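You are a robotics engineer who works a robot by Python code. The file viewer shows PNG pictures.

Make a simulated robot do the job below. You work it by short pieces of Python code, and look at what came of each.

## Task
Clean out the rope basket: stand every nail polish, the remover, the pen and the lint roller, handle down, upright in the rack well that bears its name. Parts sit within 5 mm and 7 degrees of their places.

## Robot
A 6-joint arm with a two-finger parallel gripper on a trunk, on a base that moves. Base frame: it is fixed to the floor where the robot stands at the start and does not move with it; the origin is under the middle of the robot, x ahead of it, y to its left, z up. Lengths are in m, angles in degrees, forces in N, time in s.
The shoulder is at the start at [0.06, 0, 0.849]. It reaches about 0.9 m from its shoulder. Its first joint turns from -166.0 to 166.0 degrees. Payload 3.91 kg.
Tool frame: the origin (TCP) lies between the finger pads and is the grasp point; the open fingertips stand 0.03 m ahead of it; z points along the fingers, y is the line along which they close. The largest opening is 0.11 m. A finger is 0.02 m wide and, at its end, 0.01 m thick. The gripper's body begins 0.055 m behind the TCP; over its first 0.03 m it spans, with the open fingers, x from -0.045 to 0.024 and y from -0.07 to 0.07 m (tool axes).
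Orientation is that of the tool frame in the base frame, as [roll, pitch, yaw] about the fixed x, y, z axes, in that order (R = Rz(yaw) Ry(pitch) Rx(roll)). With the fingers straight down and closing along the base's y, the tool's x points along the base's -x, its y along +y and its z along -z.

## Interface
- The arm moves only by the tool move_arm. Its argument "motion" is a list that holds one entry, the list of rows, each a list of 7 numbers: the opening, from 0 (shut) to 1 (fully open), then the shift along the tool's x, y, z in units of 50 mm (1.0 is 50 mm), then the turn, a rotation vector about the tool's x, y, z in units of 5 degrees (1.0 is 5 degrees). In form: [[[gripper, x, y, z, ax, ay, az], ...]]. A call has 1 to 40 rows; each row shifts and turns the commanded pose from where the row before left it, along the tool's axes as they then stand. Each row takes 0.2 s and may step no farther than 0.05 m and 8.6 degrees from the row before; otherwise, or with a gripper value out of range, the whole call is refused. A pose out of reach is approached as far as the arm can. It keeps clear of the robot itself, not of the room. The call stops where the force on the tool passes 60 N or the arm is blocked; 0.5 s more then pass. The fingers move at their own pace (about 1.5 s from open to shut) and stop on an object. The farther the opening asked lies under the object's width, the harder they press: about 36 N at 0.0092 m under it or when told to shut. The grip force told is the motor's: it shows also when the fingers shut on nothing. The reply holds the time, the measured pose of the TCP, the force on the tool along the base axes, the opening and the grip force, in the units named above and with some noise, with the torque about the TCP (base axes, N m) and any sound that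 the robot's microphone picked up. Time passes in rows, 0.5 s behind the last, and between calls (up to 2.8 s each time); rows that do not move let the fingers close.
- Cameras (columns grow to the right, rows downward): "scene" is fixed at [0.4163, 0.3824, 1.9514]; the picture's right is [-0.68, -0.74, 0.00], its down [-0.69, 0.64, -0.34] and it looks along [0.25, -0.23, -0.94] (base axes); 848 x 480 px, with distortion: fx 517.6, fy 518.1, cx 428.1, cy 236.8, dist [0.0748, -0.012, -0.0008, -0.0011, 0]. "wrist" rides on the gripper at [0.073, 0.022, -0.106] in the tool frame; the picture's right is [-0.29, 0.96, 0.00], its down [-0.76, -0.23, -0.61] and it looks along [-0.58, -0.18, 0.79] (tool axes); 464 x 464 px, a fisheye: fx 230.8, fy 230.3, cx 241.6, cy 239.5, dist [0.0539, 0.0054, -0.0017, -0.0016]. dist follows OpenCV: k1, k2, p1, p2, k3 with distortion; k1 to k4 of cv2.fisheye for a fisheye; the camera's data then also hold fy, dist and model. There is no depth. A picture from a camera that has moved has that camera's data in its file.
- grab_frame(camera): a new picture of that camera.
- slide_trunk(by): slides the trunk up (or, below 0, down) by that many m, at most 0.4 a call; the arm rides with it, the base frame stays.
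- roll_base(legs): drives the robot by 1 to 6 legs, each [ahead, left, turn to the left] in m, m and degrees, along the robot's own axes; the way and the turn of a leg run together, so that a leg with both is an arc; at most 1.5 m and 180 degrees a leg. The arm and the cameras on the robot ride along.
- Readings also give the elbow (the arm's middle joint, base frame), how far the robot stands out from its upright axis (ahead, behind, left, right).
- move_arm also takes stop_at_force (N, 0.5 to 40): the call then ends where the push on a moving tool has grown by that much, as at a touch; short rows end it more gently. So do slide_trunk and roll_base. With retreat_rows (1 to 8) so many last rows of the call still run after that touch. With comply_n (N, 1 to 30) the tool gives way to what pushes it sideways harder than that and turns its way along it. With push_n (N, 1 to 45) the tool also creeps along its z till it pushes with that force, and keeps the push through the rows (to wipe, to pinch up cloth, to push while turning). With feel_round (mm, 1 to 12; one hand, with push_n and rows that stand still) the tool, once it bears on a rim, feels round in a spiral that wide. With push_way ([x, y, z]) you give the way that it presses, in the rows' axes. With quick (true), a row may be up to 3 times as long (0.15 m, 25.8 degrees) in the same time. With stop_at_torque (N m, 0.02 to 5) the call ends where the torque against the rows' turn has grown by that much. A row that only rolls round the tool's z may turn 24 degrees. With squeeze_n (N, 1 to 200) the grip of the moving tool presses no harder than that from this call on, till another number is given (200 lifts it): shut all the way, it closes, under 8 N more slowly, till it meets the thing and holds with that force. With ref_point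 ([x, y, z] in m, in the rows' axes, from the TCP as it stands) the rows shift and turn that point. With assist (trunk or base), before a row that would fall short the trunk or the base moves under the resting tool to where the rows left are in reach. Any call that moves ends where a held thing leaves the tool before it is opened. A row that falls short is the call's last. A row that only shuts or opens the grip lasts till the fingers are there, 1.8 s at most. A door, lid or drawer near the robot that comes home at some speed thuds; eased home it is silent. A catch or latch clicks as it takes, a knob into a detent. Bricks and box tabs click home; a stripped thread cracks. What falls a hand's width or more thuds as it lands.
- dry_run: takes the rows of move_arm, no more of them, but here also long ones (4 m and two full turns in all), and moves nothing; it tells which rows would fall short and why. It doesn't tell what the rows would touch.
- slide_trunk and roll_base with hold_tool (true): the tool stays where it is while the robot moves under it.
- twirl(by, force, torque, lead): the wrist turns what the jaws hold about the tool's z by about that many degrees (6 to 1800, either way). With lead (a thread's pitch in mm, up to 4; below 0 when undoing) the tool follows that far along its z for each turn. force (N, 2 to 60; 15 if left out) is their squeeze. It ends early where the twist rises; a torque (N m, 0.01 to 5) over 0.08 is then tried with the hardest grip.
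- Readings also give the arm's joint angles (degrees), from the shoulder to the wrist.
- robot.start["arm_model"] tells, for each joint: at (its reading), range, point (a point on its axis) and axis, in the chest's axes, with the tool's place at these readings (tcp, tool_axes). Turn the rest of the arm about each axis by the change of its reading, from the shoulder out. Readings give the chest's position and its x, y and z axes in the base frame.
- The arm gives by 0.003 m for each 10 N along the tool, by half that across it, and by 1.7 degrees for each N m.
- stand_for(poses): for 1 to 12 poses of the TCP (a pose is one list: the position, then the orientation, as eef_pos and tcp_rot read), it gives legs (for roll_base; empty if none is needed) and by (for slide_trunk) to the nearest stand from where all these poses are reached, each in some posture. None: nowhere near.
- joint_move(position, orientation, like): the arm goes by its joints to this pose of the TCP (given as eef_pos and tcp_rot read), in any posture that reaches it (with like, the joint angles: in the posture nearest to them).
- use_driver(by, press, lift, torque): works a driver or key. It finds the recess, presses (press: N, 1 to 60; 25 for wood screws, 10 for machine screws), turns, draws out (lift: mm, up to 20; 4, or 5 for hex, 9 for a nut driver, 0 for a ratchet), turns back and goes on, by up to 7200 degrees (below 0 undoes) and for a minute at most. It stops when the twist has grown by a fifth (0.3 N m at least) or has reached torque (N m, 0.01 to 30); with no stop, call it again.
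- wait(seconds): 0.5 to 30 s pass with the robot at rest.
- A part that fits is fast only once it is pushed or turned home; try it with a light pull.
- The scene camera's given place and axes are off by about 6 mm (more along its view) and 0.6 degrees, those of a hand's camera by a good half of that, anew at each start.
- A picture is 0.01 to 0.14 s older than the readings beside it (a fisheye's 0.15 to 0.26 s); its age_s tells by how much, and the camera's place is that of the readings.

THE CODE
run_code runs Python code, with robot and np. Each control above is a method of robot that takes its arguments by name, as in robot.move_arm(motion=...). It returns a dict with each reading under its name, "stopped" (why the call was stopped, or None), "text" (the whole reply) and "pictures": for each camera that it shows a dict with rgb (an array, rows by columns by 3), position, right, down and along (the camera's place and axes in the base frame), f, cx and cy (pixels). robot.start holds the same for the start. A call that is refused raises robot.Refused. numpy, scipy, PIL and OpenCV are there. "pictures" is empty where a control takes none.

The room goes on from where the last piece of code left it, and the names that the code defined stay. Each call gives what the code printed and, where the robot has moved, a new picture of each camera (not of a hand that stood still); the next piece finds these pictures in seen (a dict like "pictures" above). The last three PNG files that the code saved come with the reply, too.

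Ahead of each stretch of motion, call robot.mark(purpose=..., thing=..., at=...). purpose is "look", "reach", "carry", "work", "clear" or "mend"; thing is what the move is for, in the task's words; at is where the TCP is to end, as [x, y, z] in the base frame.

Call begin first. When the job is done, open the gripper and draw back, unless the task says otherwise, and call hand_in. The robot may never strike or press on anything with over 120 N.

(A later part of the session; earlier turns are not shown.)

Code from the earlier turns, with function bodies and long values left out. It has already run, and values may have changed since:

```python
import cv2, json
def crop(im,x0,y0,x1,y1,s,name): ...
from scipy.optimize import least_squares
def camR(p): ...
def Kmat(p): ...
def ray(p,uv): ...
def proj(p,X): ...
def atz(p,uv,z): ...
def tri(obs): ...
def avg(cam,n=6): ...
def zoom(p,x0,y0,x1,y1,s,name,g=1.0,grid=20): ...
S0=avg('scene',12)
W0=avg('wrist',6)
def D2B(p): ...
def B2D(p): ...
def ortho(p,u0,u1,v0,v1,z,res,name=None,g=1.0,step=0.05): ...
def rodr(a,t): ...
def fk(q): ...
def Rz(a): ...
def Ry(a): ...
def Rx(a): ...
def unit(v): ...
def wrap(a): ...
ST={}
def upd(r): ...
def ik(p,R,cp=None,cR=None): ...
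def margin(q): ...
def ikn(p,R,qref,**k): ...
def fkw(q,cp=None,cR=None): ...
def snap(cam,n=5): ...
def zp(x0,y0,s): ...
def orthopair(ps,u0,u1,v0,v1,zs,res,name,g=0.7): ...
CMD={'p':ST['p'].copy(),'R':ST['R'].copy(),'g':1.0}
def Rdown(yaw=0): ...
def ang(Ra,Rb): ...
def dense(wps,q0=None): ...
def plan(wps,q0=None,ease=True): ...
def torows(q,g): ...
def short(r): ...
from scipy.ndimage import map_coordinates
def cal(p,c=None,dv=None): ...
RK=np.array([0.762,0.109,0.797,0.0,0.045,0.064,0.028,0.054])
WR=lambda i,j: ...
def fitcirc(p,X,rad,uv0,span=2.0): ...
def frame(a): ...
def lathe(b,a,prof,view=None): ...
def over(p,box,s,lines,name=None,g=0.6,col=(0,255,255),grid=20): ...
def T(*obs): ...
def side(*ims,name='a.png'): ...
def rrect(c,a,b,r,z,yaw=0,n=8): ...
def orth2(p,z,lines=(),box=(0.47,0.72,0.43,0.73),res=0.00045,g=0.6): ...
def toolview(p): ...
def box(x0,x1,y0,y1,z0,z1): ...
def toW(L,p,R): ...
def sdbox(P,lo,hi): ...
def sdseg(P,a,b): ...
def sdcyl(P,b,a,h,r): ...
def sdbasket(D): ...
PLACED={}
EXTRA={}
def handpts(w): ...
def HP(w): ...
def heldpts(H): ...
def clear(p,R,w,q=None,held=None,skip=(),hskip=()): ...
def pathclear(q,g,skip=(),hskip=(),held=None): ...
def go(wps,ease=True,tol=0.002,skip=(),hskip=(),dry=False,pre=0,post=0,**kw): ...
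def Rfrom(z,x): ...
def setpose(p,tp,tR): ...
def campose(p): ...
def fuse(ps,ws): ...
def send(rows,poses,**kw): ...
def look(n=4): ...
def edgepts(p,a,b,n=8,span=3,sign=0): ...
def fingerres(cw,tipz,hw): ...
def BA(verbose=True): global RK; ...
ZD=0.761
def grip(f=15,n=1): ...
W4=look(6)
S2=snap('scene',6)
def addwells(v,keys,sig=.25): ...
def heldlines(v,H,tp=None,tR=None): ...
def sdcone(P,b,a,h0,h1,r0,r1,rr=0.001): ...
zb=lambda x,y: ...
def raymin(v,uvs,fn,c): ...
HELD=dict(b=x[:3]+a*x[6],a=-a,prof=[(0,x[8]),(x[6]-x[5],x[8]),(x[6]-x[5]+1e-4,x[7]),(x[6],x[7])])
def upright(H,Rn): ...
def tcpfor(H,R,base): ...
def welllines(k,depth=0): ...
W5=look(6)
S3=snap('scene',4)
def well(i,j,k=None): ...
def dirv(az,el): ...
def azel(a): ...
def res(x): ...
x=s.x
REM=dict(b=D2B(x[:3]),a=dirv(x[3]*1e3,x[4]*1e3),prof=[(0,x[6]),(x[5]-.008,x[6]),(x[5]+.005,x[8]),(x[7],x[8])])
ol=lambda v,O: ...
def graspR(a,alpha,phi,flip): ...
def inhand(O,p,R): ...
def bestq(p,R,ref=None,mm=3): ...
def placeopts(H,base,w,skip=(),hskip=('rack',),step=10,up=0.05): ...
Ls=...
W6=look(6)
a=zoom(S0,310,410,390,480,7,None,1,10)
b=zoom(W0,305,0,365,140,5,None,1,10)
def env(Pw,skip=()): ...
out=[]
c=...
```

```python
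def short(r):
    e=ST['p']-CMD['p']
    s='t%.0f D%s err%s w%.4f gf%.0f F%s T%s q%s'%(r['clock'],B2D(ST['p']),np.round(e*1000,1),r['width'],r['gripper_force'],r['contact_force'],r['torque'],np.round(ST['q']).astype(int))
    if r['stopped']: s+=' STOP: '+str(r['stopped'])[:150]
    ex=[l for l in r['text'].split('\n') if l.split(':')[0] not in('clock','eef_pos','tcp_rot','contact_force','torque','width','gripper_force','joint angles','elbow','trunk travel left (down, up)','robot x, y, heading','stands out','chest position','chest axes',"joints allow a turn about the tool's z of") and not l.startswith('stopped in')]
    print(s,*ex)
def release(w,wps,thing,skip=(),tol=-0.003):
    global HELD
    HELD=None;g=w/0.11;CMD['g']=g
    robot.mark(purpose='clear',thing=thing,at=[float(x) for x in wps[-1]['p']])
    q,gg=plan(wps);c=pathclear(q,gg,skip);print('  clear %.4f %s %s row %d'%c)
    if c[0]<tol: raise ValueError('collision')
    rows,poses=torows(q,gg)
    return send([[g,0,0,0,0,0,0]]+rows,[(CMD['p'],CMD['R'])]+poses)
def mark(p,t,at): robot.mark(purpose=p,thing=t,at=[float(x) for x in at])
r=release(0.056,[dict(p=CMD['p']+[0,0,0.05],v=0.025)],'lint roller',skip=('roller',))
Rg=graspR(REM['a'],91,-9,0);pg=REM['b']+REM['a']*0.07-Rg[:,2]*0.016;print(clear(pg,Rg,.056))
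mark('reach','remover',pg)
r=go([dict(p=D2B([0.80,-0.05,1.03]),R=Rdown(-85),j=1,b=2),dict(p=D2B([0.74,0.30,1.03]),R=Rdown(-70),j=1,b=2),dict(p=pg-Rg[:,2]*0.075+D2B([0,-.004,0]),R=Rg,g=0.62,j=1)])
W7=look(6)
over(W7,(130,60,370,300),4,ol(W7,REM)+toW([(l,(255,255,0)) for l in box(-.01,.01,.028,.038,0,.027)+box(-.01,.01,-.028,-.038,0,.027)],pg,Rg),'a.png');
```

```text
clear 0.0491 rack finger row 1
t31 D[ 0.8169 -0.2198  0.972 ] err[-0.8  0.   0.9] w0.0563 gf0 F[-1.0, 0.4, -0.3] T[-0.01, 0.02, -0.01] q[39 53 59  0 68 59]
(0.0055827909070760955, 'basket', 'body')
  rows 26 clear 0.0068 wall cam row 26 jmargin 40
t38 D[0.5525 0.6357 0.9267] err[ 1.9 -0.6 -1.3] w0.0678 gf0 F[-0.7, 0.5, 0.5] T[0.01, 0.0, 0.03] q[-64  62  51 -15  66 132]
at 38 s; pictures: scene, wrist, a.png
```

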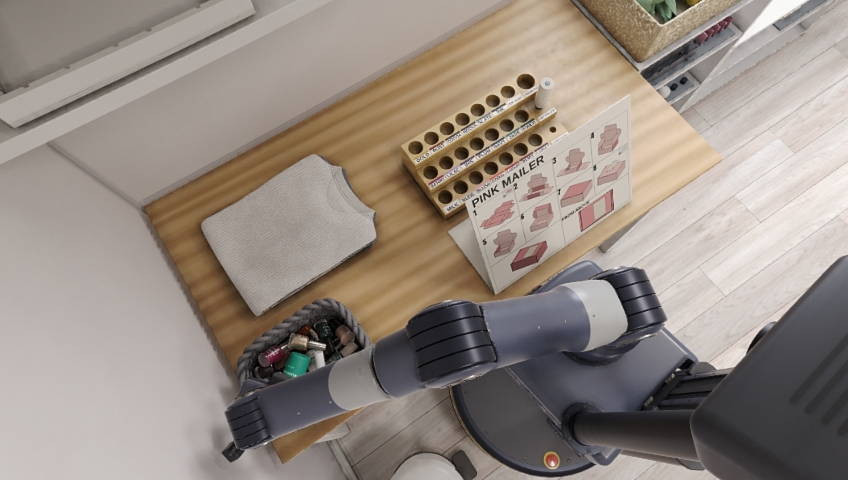

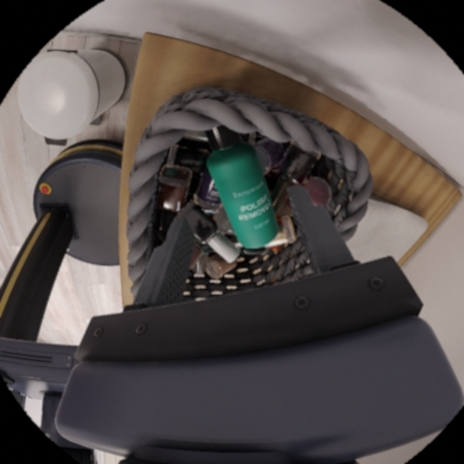

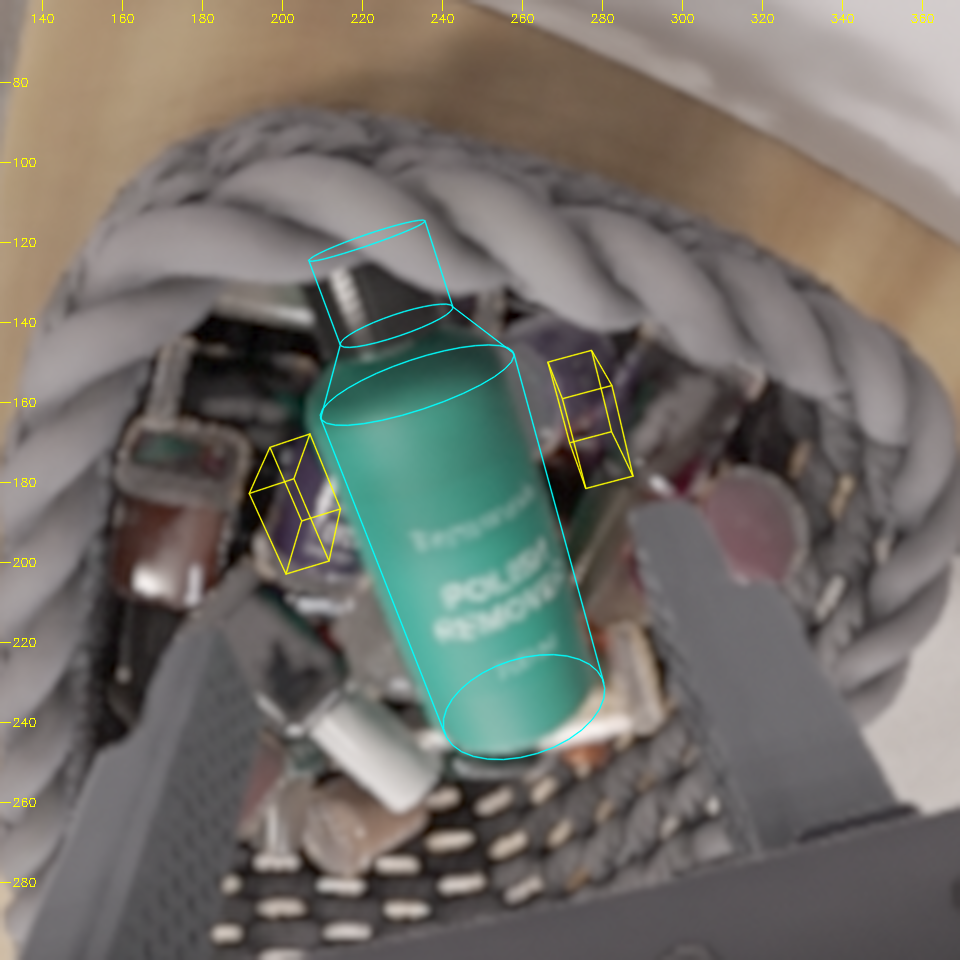

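```python
w7=zp(130,60,4)
def res2(x):
    b=D2B(x[:3]);a=dirv(x[3]*1e3,x[4]*1e3)
    body=lambda P:sdcone(P,b,a,0,x[5],x[6],x[6],.003);cap=lambda P:sdcone(P,b,a,x[5],x[7],x[8],x[8],.002)
    return np.r_[res(x)*.6,2*raymin(W7,[w7(*p) for p in[(312,437),(360,552),(425,710),(510,390),(552,540),(588,670),(500,752)]],body,b),raymin(W7,[w7(*p) for p in[(312,310),(420,290)]],cap,b)]
s=least_squares(res2,x,x_scale=1e-3,loss='soft_l1');x=s.x;print(x,np.round(s.fun,1))
REM=dict(b=D2B(x[:3]),a=dirv(x[3]*1e3,x[4]*1e3),prof=[(0,x[6]),(x[5]-.008,x[6]),(x[5]+.005,x[8]),(x[7],x[8])])
Rg=graspR(REM['a'],91,-9,0);pg=REM['b']+REM['a']*0.069-Rg[:,2]*0.015;print(clear(pg,Rg,.056))
r=go([dict(p=pg-Rg[:,2]*0.03,R=Rg,g=0.51,v=0.015),dict(p=pg,v=0.006)],tol=0.0,stop_at_force=5)
if not r['stopped']: r=grip(25)
W8=look(4);H=inhand(REM,CMD['p'],CMD['R']);over(W8,(130,100,370,320),4,heldlines(W8,H),'a.png');
```

```text
[ 0.6097  0.5788  0.8498  0.1264 -0.0063  0.095   0.021   0.1174  0.0112] [-1.  -0.9 -1.1  0.3  0.7  1.   1.1  0.5 -0.1 -0.6  1.2 -0.7  2.   1.8  1.5 -1.2 -1.5 -1.1  0.2  0.7  1.4  0.3  0.5  0.6 -0.2  1.7  0.2  0.4 -0.4
  0.   0.   0.3  1.2 -0.1 -0.6 -0.3 -1.   0.3 -1.7]
(0.009674836571420466, 'basket', 'body')
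  rows 10 clear 0.0070 wall cam row 1 jmargin 40
t41 D[0.5684 0.6336 0.8583] err[ 2.1 -0.4  1.3] w0.0556 gf0 F[0.0, -1.0, 4.2] T[-0.13, 0.02, 0.01] q[-62  67  53 -12  56 130]
t43 D[0.5683 0.6326 0.8576] err[ 1.9 -1.4  0.6] w0.0392 gf21 F[0.6, -0.1, 4.0] T[0.01, -0.06, -0.02] q[-62  67  54 -12  55 130] mean force: [0.51, -0.09, 3.93]
at 43 s; pictures: scene, wrist, a.png
```

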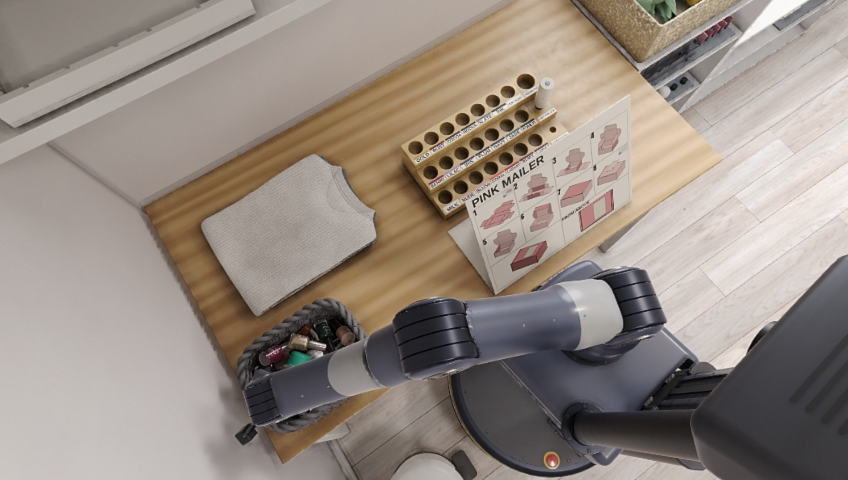

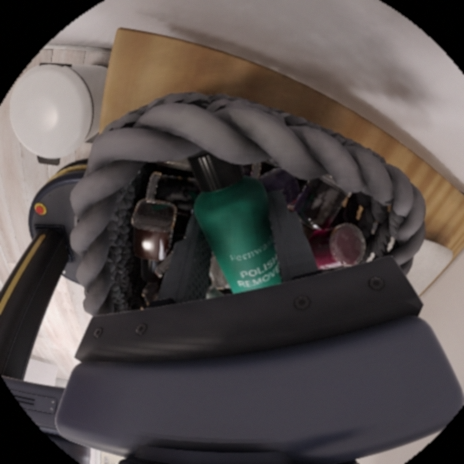

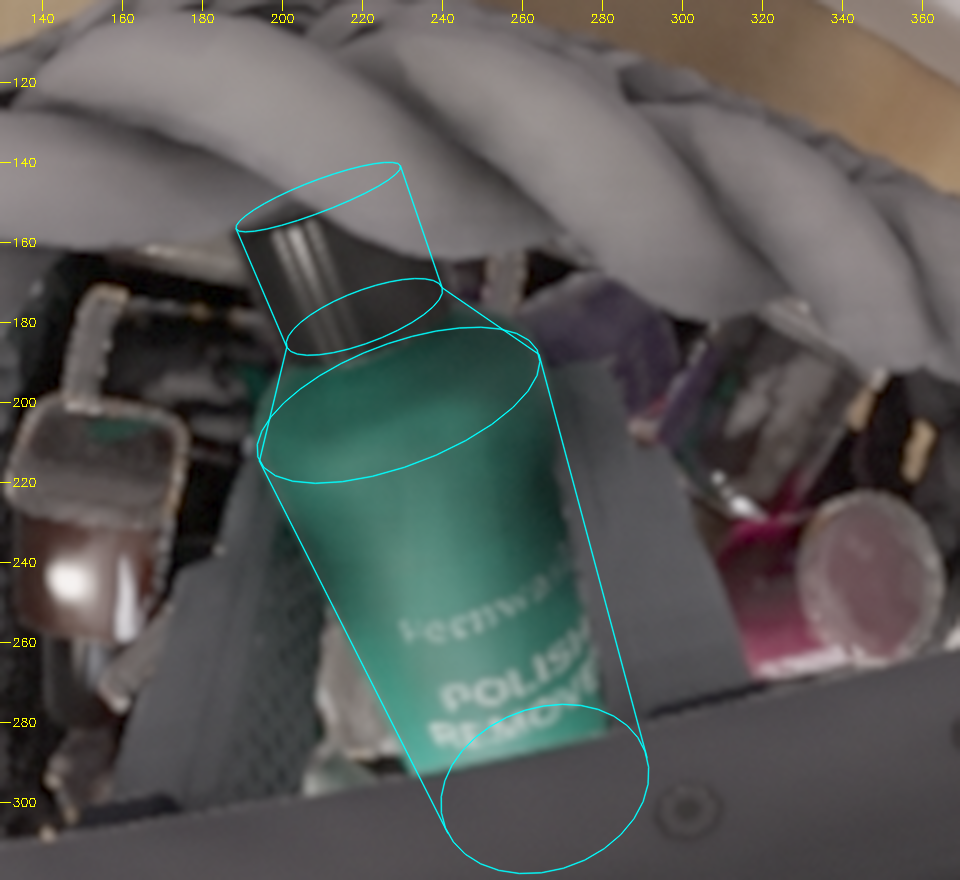

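```python
REMP=[(0,.020),(.087,.020),(.099,.0115),(.119,.0115)]
HELD=inhand(REM,CMD['p'],CMD['R']);HELD['prof']=REMP;HELD['b'][1]=0;HELD['a'][1]=0;HELD['a']=unit(HELD['a']);print(HELD)
wl=well(2,7)
o=placeopts(HELD,wl-[0,0,.020],0.05,step=5)
for x in o[:8]: print('%.4f %s %s'%x[0],round(azel(x[2][:,2])[0]),np.round(x[4]))
```

```text
{'b': array([-0.069 ,  0.    ,  0.0138]), 'a': array([0.9998, 0.    , 0.0175]), 'prof': [(0, 0.02), (0.087, 0.02), (0.099, 0.0115), (0.119, 0.0115)]}
0.0018 rack body -110 [ 15.  94.  28. -84. 101. -58.]
0.0018 rack body -70 [ 17.  77.  74.  63. -77. 154.]
0.0018 rack body -65 [ 19.  76.  77.  57. -76. 158.]
0.0004 roller finger -60 [ 20.  75.  81.  50. -75. 162.]
-0.0007 rack wrist -105 [ 15.  90.  36. -86.  97. -53.]
-0.0027 roller finger -55 [ 22.  75.  83.  43. -75. 165.]
-0.0043 rack wrist -75 [ 16.  78.  70.  69. -79. 150.]
-0.0059 roller finger -50 [ 24.  74.  86.  36. -74. 169.]
at 43 s; pictures: none, as the robot has not moved
```

```python
def Rplace(H,az):
    R0=upright(H,Rdown(0));return Rz(az-azel(R0[:,2])[0])@R0
Rp=Rplace(HELD,-69);ph=tcpfor(HELD,Rp,wl+[0,0,.03]);qh=[q for q in ik(ph,Rp) if q[4]>0][0];print(qh)
p0=CMD['p'];mark('carry','remover',tcpfor(HELD,Rp,wl-[0,0,.02]))
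p1=p0+[0,0,.10]-REM['a']*0.03
qv=[q for q in ik(ph+D2B([-.03,.07,.06]),Rp) if q[4]>0][0]
wps=[dict(p=p0+[0,0,.025]-REM['a']*.006,v=.012),dict(p=p1,v=.025),dict(p=D2B([.72,.38,1.05]),R=Rplace(HELD,-69)@np.eye(3),j=1)]
q1=ikn(p1,CMD['R'],ST['q']);qm=(q1+qv)/2;qm[1]-=22;qm[2]+=5
wps=wps[:2]+[dict(q=qm,j=1,b=3),dict(q=qv,j=1,b=2),dict(p=ph,R=Rp,v=.02)]
q,g=go(wps,dry=True,tol=-1)
for x in q[::3]: p,R=fkw(x)[:2];print(B2D(p),np.round(x),'%.3f %s %s'%clear(p,R,.04,x,HELD))
```

```text
[  17.7048   69.8071   78.5074 -117.0926   75.3342  -27.8412]
  rows 42 clear -0.0035 basket held row 1 jmargin 36
[0.5666 0.6331 0.8599] [-62.  67.  54. -11.  55. 129.] -0.003 basket held
[0.5732 0.6244 0.9013] [-61.  62.  56. -11.  58. 127.] 0.009 basket held
[0.6036 0.5954 0.9621] [-58.  55.  58. -13.  63. 121.] 0.049 basket held
[0.6836 0.5208 0.994 ] [-51.  50.  63. -23.  65. 105.] 0.060 basket held
[0.7527 0.4309 1.0288] [-43.  46.  67. -34.  67.  88.] 0.111 basket held
[0.8039 0.3314 1.0683] [-35.  41.  72. -45.  69.  70.] 0.179 card held
[0.8358 0.2345 1.0951] [-27.  39.  77. -57.  70.  53.] 0.148 card cam
[0.8537 0.15   1.1016] [-20.  39.  80. -67.  72.  37.] 0.093 card cam
[0.8638 0.0787 1.0872] [-14.  43.  82. -76.  74.  22.] 0.082 card cam
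[0.8669 0.0146 1.0669] [ -7.  47.  84. -85.  75.   8.] 0.088 card cam
[ 0.8633 -0.0445  1.0457] [ -1.  51.  86. -94.  77.  -6.] 0.075 card arm
[ 0.8541 -0.0985  1.0223] [   5.   56.   88. -103.   78.  -20.] 0.051 card arm
[ 0.8534 -0.1454  0.9927] [  11.   61.   87. -111.   78.  -28.] 0.038 roller held
[ 0.8681 -0.1889  0.9563] [  16.   68.   81. -116.   76.  -28.] 0.023 roller held
at 43 s; pictures: none, as the robot has not moved
```

```python
for w in wps[2:4]: w.update(v=0.047,wv=8.3)
r=go(wps,tol=-0.005)
W9=look(5);S4=snap('scene',5)
side(over(W9,(150,130,350,320),4,heldlines(W9,HELD)+welllines((2,7)),g=.8),over(S4,(495,25,565,105),9,heldlines(S4,HELD)+welllines((2,7)),g=.8,grid=10))
```

```text
rows 39 clear -0.0035 basket held row 1 jmargin 36
t52 D[ 0.8738 -0.2038  0.9432] err[-0.5 -0.7 -1. ] w0.0392 gf21 F[0.5, -1.1, -1.2] T[0.03, -0.01, -0.01] q[  18   70   79 -117   76  -27]
at 52 s; pictures: scene, wrist, a.png
```

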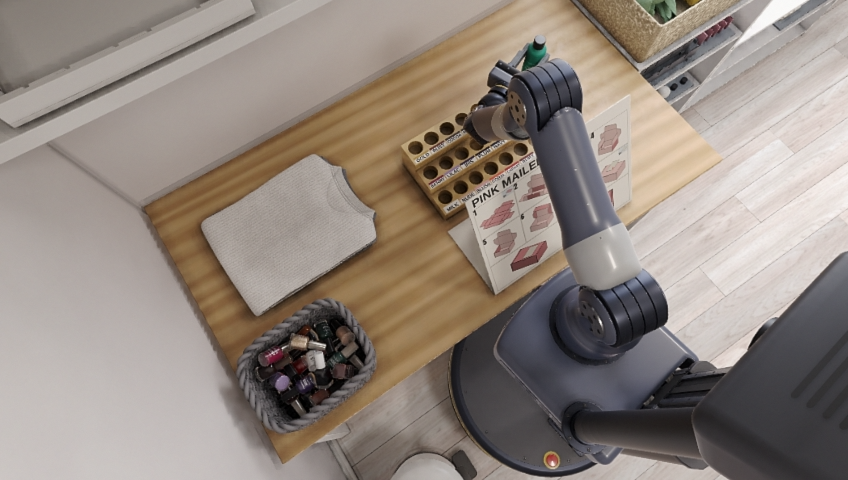

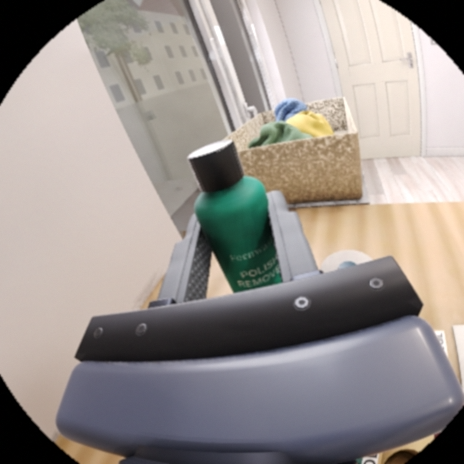

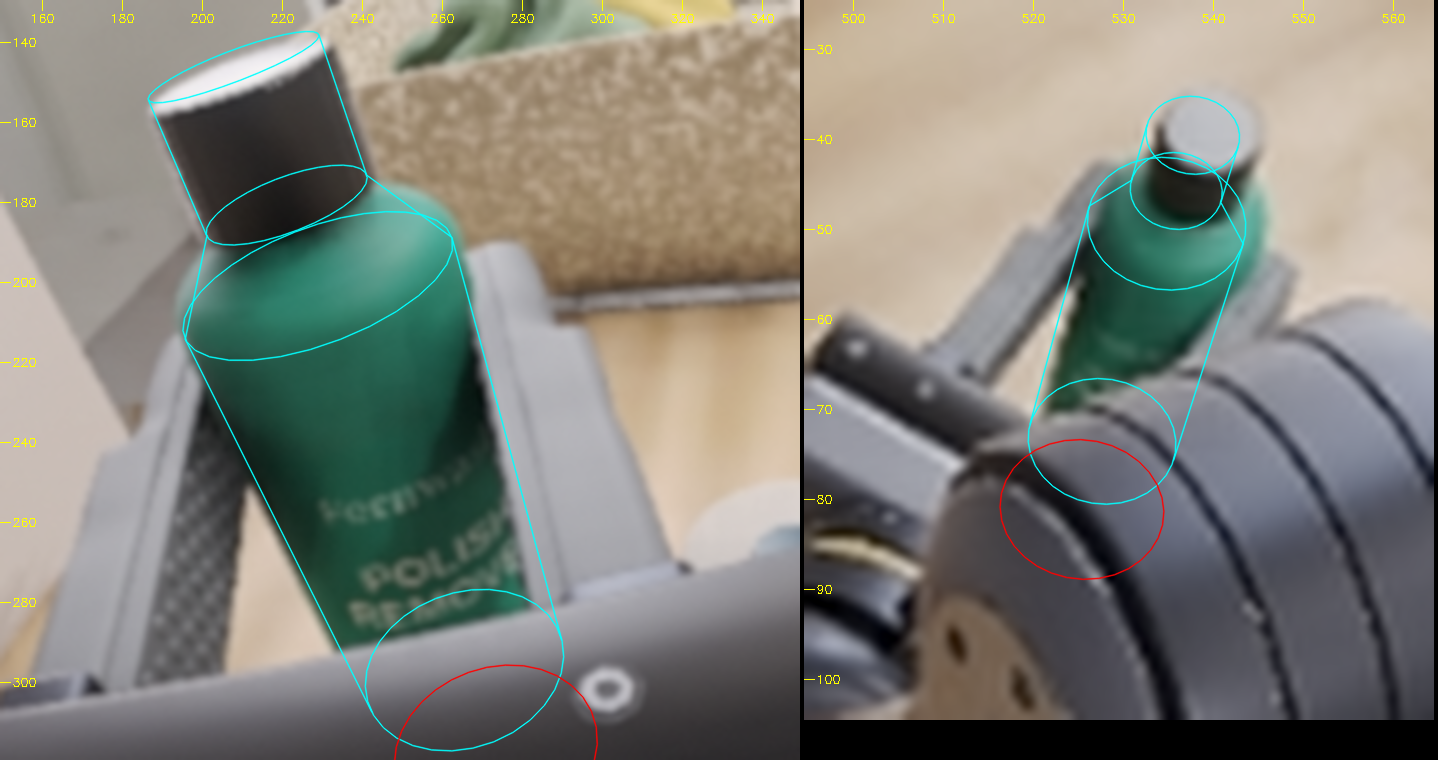

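```python
za=zp(150,130,4);zb=lambda x,y:zp(495,25,9)(x-804,y)
def res(x):
    b=CMD['p']+CMD['R']@x[:3];a=CMD['R']@unit([1,x[3],x[4]])
    body=lambda P:sdcone(P,b,a,0,.092,x[5],x[5],.003);cap=lambda P:sdcone(P,b,a,.099,x[6],x[7],x[7],.001)
    cc=b+a*x[6]
    ew=np.r_[edgepts(W9,za(205,385),za(325,630),6,2.5),[za(470,270)]]
    ec=np.r_[edgepts(W9,za(158,125),za(195,220),3,2.5),edgepts(W9,za(335,70),za(362,155),3,2.5),[za(235,55)]]
    return np.r_[raymin(W9,ew,body,b),raymin(W9,ec,cap,b),3*raymin(S4,[zb(*p) for p in[(1088,265),(1068,335),(1048,400),(1262,250),(1238,305),(1215,355)]],body,b),
      3*raymin(S4,[zb(*p) for p in[(1158,125),(1147,175),(1260,135),(1250,185),(1212,88)]],cap,b),4*(proj(cal(S4),cc)-zb(1210,129)),(x[1]+.069*x[3])/.0007,x[3]/.01,(x[4]-.0175)/.04,(x[5]-.0202)/.0004,(x[6]-.119)/.002]
s=least_squares(res,[-.069,0,.018,0,0.017,.02,.119,.0115],x_scale=1e-3,loss='soft_l1');x=s.x;print(x,np.round(s.fun,1),np.sqrt(np.diag(np.linalg.inv(s.jac.T@s.jac))))
HELD=dict(b=x[:3].copy(),a=unit([1,x[3],x[4]]),prof=[(0,x[5]),(.089,x[5]),(.099,x[7]),(x[6],x[7])])
side(over(W9,(150,130,350,320),3,heldlines(W9,HELD),g=.6),over(S4,(505,25,560,85),10,heldlines(S4,HELD),g=.6,grid=10))
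```

```text
[-0.0694 -0.0003  0.0173  0.0037  0.0294  0.0215  0.1176  0.0125] [ 1.8 -0.   0.7  0.9  0.8  0.7 -0.6  0.8  0.6  0.6 -0.2 -1.  -0.9  0.3 -4.8 -4.8 -4.3  2.9  1.3 -0.5 -2.6 -2.8  2.5  4.1 -0.2 -3.7 -1.4 -0.1  0.4
  0.3  3.3 -0.7] [0.     0.0009 0.003  0.0082 0.0257 0.0005 0.0008 0.0003]
at 52 s; pictures: a.png
```

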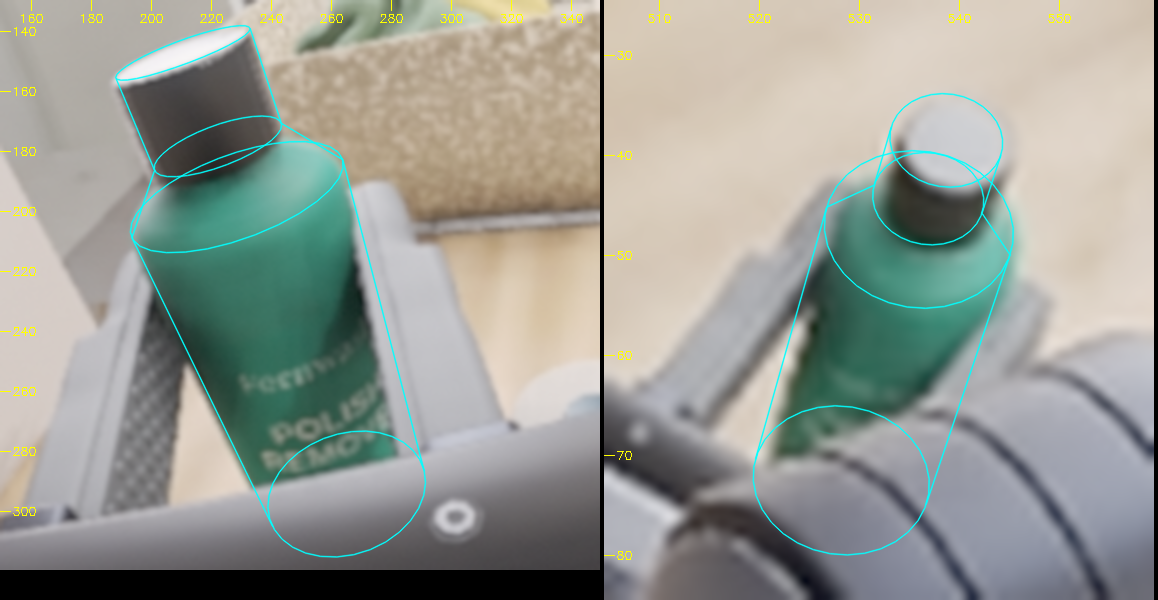

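```python
def fing(w,tip=.03,col=(255,255,0),z0=-.055): return [(l,col) for l in box(-.01,.01,w/2,w/2+.01,z0,tip)+box(-.01,.01,-w/2,-w/2-.01,z0,tip)]
print(CMD['p']-ST['m'][0],ang(CMD['R'],ST['m'][1]))
side(zoom(S4,495,30,560,80,11,None,.8,10),over(S4,(495,30,560,80),11,toW(fing(.0392),CMD['p'],CMD['R']),g=.8,grid=10))
side(over(S3,(530,45,580,95),14,toW(fing(.0325),W5['tp'],W5['tR']),g=.6,grid=10),over(S2,(450,80,500,130),14,toW(fing(.0325),W4['tp'],W4['tR']),g=.6,grid=10),name='b.png')
```

```text
[0.0003 0.0005 0.0007] 0.3126102523411087
at 52 s; pictures: a.png, b.png
```

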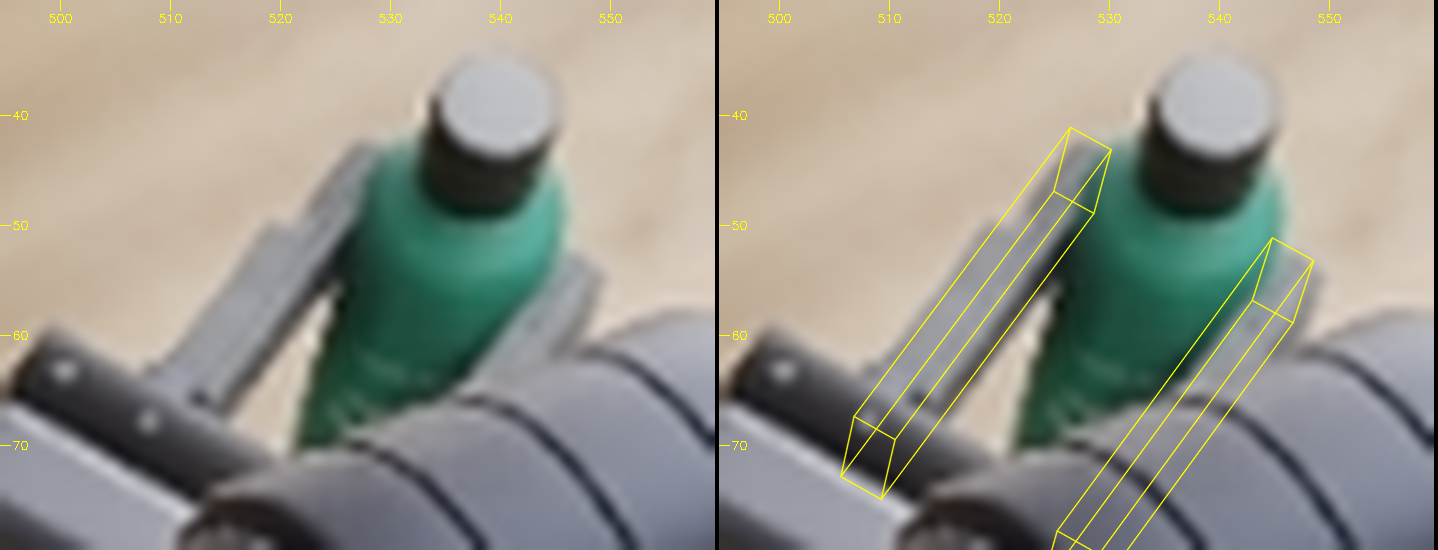

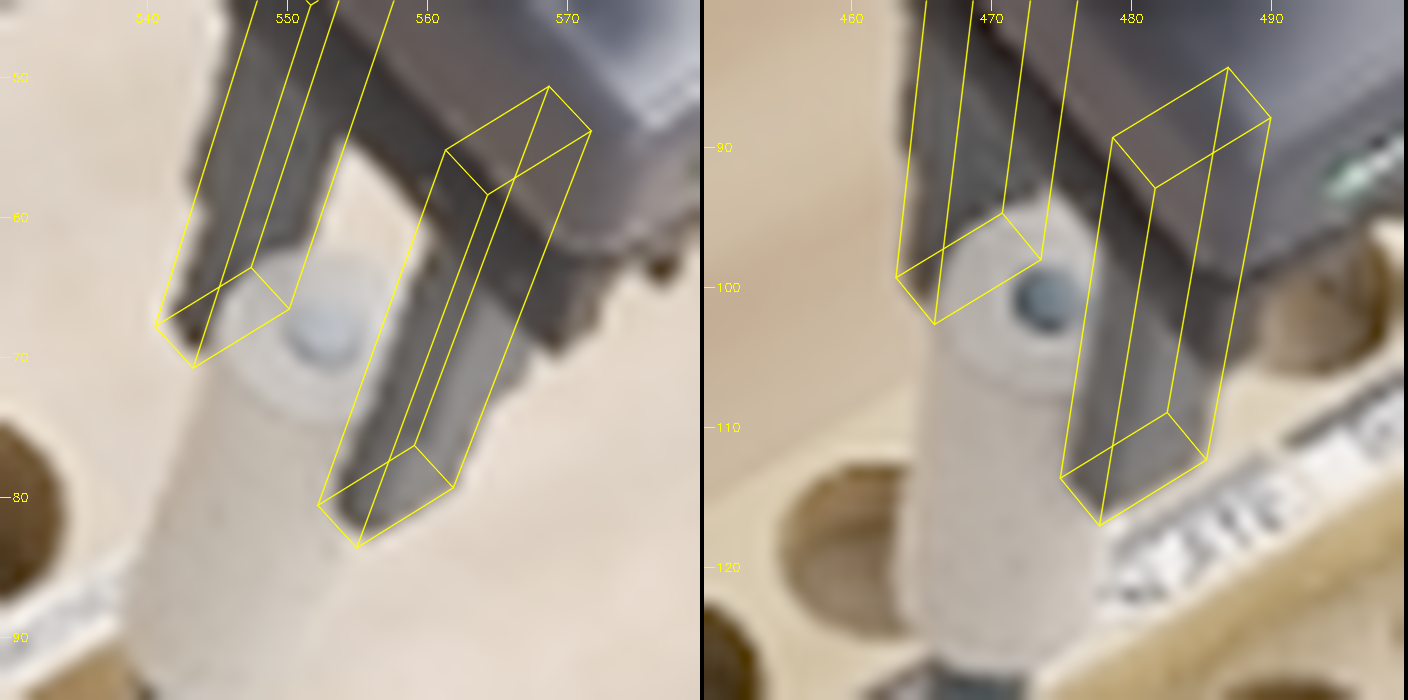

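```python
zb=lambda x,y:tuple(np.array(zp(495,25,9)(x-804,y))-[1.1,0.4])
s=least_squares(res,[-.069,0,.018,0,0.017,.02,.119,.0115],x_scale=1e-3,loss='soft_l1');x=s.x;print(x,np.round(s.fun,1))
HELD=dict(b=x[:3].copy(),a=unit([1,x[3]*.5,x[4]]),prof=[(0,.0205),(.089,.0205),(.099,x[7]),(x[6],x[7])])
Rp=Rplace(HELD,-69);wl=well(2,7)+D2B([.0007,.001,0])
r=go([dict(p=tcpfor(HELD,Rp,wl+[0,0,0.008]),R=Rp,v=0.008),dict(p=tcpfor(HELD,Rp,wl-[0,0,0.024]),v=0.005)],hskip=('rack',),tol=-0.004,stop_at_force=4)
print('base rel. well',B2D(CMD['p']+CMD['R']@HELD['b']-wl))
```

```text
[-0.0697 -0.0001  0.0128  0.0002  0.0616  0.0207  0.1189  0.0125] [ 1.9  0.   0.6  0.6  0.5  0.2  0.9  0.2 -0.  -0.1  0.3 -0.5 -0.4 -0.2 -1.5 -1.7 -1.4  1.3 -0.2 -1.9  0.2 -1.   0.1  1.5  0.6  0.1 -0.1 -0.1  0.
  1.1  1.3 -0. ]
  rows 12 clear -0.0072 rack body row 12 jmargin 35
Traceback (most recent call last):
  File "code39", line 6, in <module>
    r=go([dict(p=tcpfor(HELD,Rp,wl+[0,0,0.008]),R=Rp,v=0.008),dict(p=tcpfor(HELD,Rp,wl-[0,0,0.024]),v=0.005)],hskip=('rack',),tol=-0.004,stop_at_force=4)
  File "code16", line 83, in go
    if c[0]<tol: raise ValueError('collision')
                 ^^^^^^^^^^^^^^^^^^^^^^^^^^^^^
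ValueError: collision
at 52 s; pictures: none, as the robot has not moved
```

```python
def edges_along(p,curve,nrm,span=2.5,gam=2.2,sign=0):
    g=(p['rgb'].mean(2)/255)**gam;s=np.arange(-span,span+.01,.1);pts=curve[:,None]+nrm[:,None]*s[None,:,None]
    d=np.gradient(map_coordinates(g,[pts[...,1],pts[...,0]],order=3),axis=1);d=np.abs(d) if sign==0 else d*sign
    w=np.clip(d-.5*d.max(1,keepdims=True),0,None)+1e-12;return curve+nrm*((w*s).sum(1)/w.sum(1))[:,None],d.max(1)
def circ(c,a,r,n=60):
    x,y=frame(a);t=np.linspace(0,2*np.pi,n,endpoint=False);return c+r*(np.outer(np.cos(t),x)+np.outer(np.sin(t),y))
def normals(u):
    t=np.roll(u,-1,0)-np.roll(u,1,0);n=np.c_[t[:,1],-t[:,0]];n/=np.linalg.norm(n,axis=1,keepdims=True);return n*np.sign((n*(u-u.mean(0))).sum())
tv=cal(toolview(W9));y=np.r_[x[:3]+HELD['a']*x[6],x[4],.0125]
for gam in(1.0,2.2):
  for it in range(3):
    u=proj(tv,circ(y[:3],unit([1,0,y[3]]),y[4]));n=normals(u);e,stq=edges_along(W9,u,n,2.5,gam,-1);m=stq>0.25*stq.max()
    f=lambda y:np.r_[((proj(tv,circ(y[:3],unit([1,0,y[3]]),y[4]))-e)*n).sum(1)[m],(y[2]-.0205)/.0005]
    y=least_squares(f,y,x_scale=1e-3,loss='soft_l1',f_scale=.3).x
  print(gam,y,m.sum(),np.abs(f(y)).mean())
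c=over(toolview(W9),(180,125,250,200),12,[circ(y[:3],unit([1,0,y[3]]),y[4],100)],g=1,grid=10)
for q_ in e[m]: cv2.circle(c,tuple(int(t) for t in (q_-[180,125]+.5)*12),2,(255,0,0),-1)
side(c)
```

```text
1.0 [ 0.0477 -0.0009  0.0205  0.0232  0.0125] 56 0.14832947118844883
2.2 [ 0.0478 -0.0008  0.0205  0.0401  0.0124] 60 0.1539694092220851
at 52 s; pictures: a.png
```

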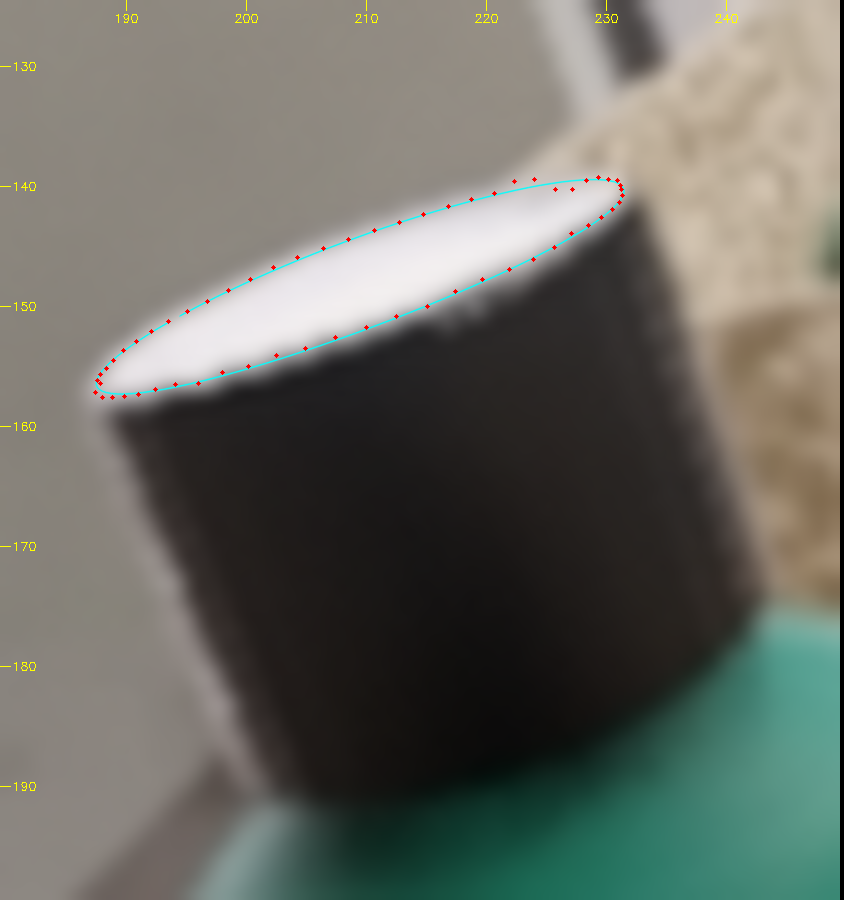

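```python
HELD=dict(b=np.array([-.0703,-.0002,.0163]),a=unit([1,0,.033]),prof=[(0,.0205),(.089,.0205),(.099,.0125),(.119,.0125)])
Rp=Rplace(HELD,-69);wl=well(2,7)+D2B([.0007,.001,0])
r=go([dict(p=tcpfor(HELD,Rp,wl+[0,0,0.008]),R=Rp,v=0.008),dict(p=tcpfor(HELD,Rp,wl-[0,0,0.023]),v=0.005)],hskip=('rack',),tol=-0.005,stop_at_force=4)
print('base rel. well',B2D(CMD['p']+CMD['R']@HELD['b']-wl))
```

```text
rows 11 clear -0.0020 rack body row 11 jmargin 37
t54 D[ 0.8712 -0.1998  0.9103] err[ -2.3   3.9 -33.6] w0.0392 gf20 F[0.5, -1.4, -0.8] T[0.02, -0.01, 0.0] q[  17   75   76 -118   78  -25] STOP: stopped in row 8: the force on the tool changed by as much as was asked; the commanded pose now lies on the row's line, as far along as the tool got
base rel. well [-0.0021 -0.0012 -0.0049]
at 54 s; pictures: scene, wrist
```

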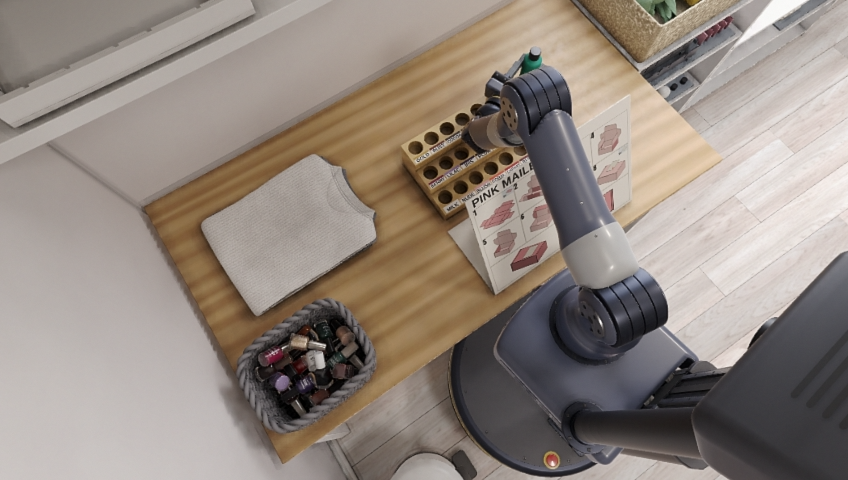

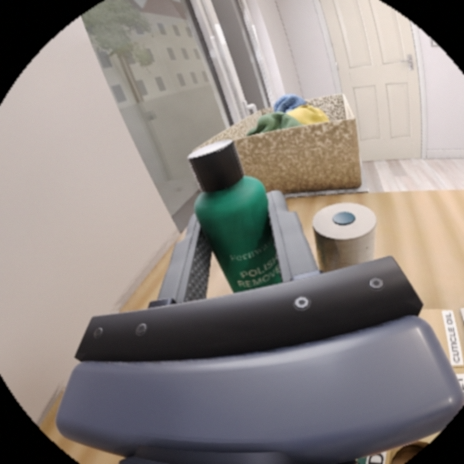

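```python
W10=look(5);S5=snap('scene',5)
def capfit(v,y,zprior):
    tv=cal(toolview(v));y=y.copy()
    for it in range(3):
        u=proj(tv,circ(y[:3],unit([1,0,y[3]]),y[4]));n=normals(u);e,stq=edges_along(v,u,n,3,1.5,-1);m=stq>0.25*stq.max()
        f=lambda y:np.r_[((proj(tv,circ(y[:3],unit([1,0,y[3]]),y[4]))-e)*n).sum(1)[m],(y[4]-.01245)/.00005]
        y=least_squares(f,y,x_scale=1e-3,loss='soft_l1',f_scale=.3).x
    return y
print(capfit(W9,y,0),capfit(W10,y,0))
rt=well(1,7)+[0,0,.133-.038]
Ls=heldlines(W10,HELD)+welllines((2,7))+welllines((1,6))+welllines((0,7))+[circ(rt,[0,0,1],.0165)]
side(over(W10,(170,130,464,464),3,Ls,g=.8),over(S5,(500,35,560,95),9,Ls+toW(fing(.0392,.027),CMD['p'],CMD['R']),g=.8,grid=10))
```

```text
[ 0.0477 -0.0009  0.0205  0.0306  0.0125] [ 0.0478 -0.0008  0.0204  0.0304  0.0125]
at 54 s; pictures: a.png
```

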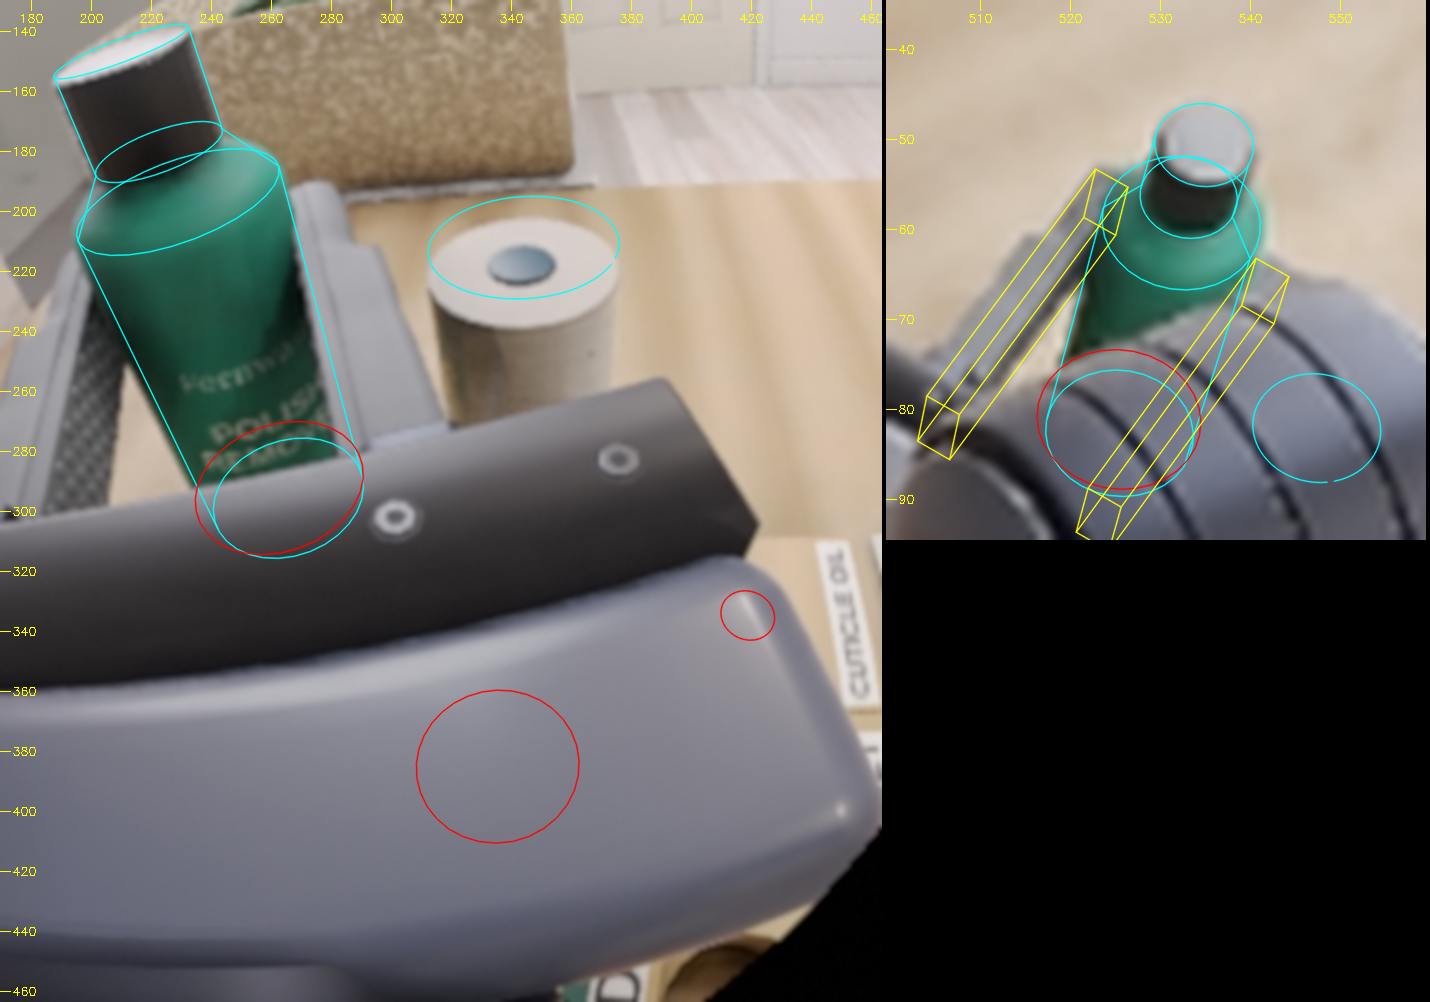

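```python
side(zoom(W10,420,295,464,395,8,None,1.3,10),zoom(W5,150,140,200,200,10,None,1.5,10),zoom(W6,135,155,190,220,10,None,1.5,10))
side(zoom(W10,340,425,440,464,8,None,1,10),zoom(W6,165,60,215,155,6,None,1.3,10),name='b.png')
```

```text
at 54 s; pictures: a.png, b.png
```

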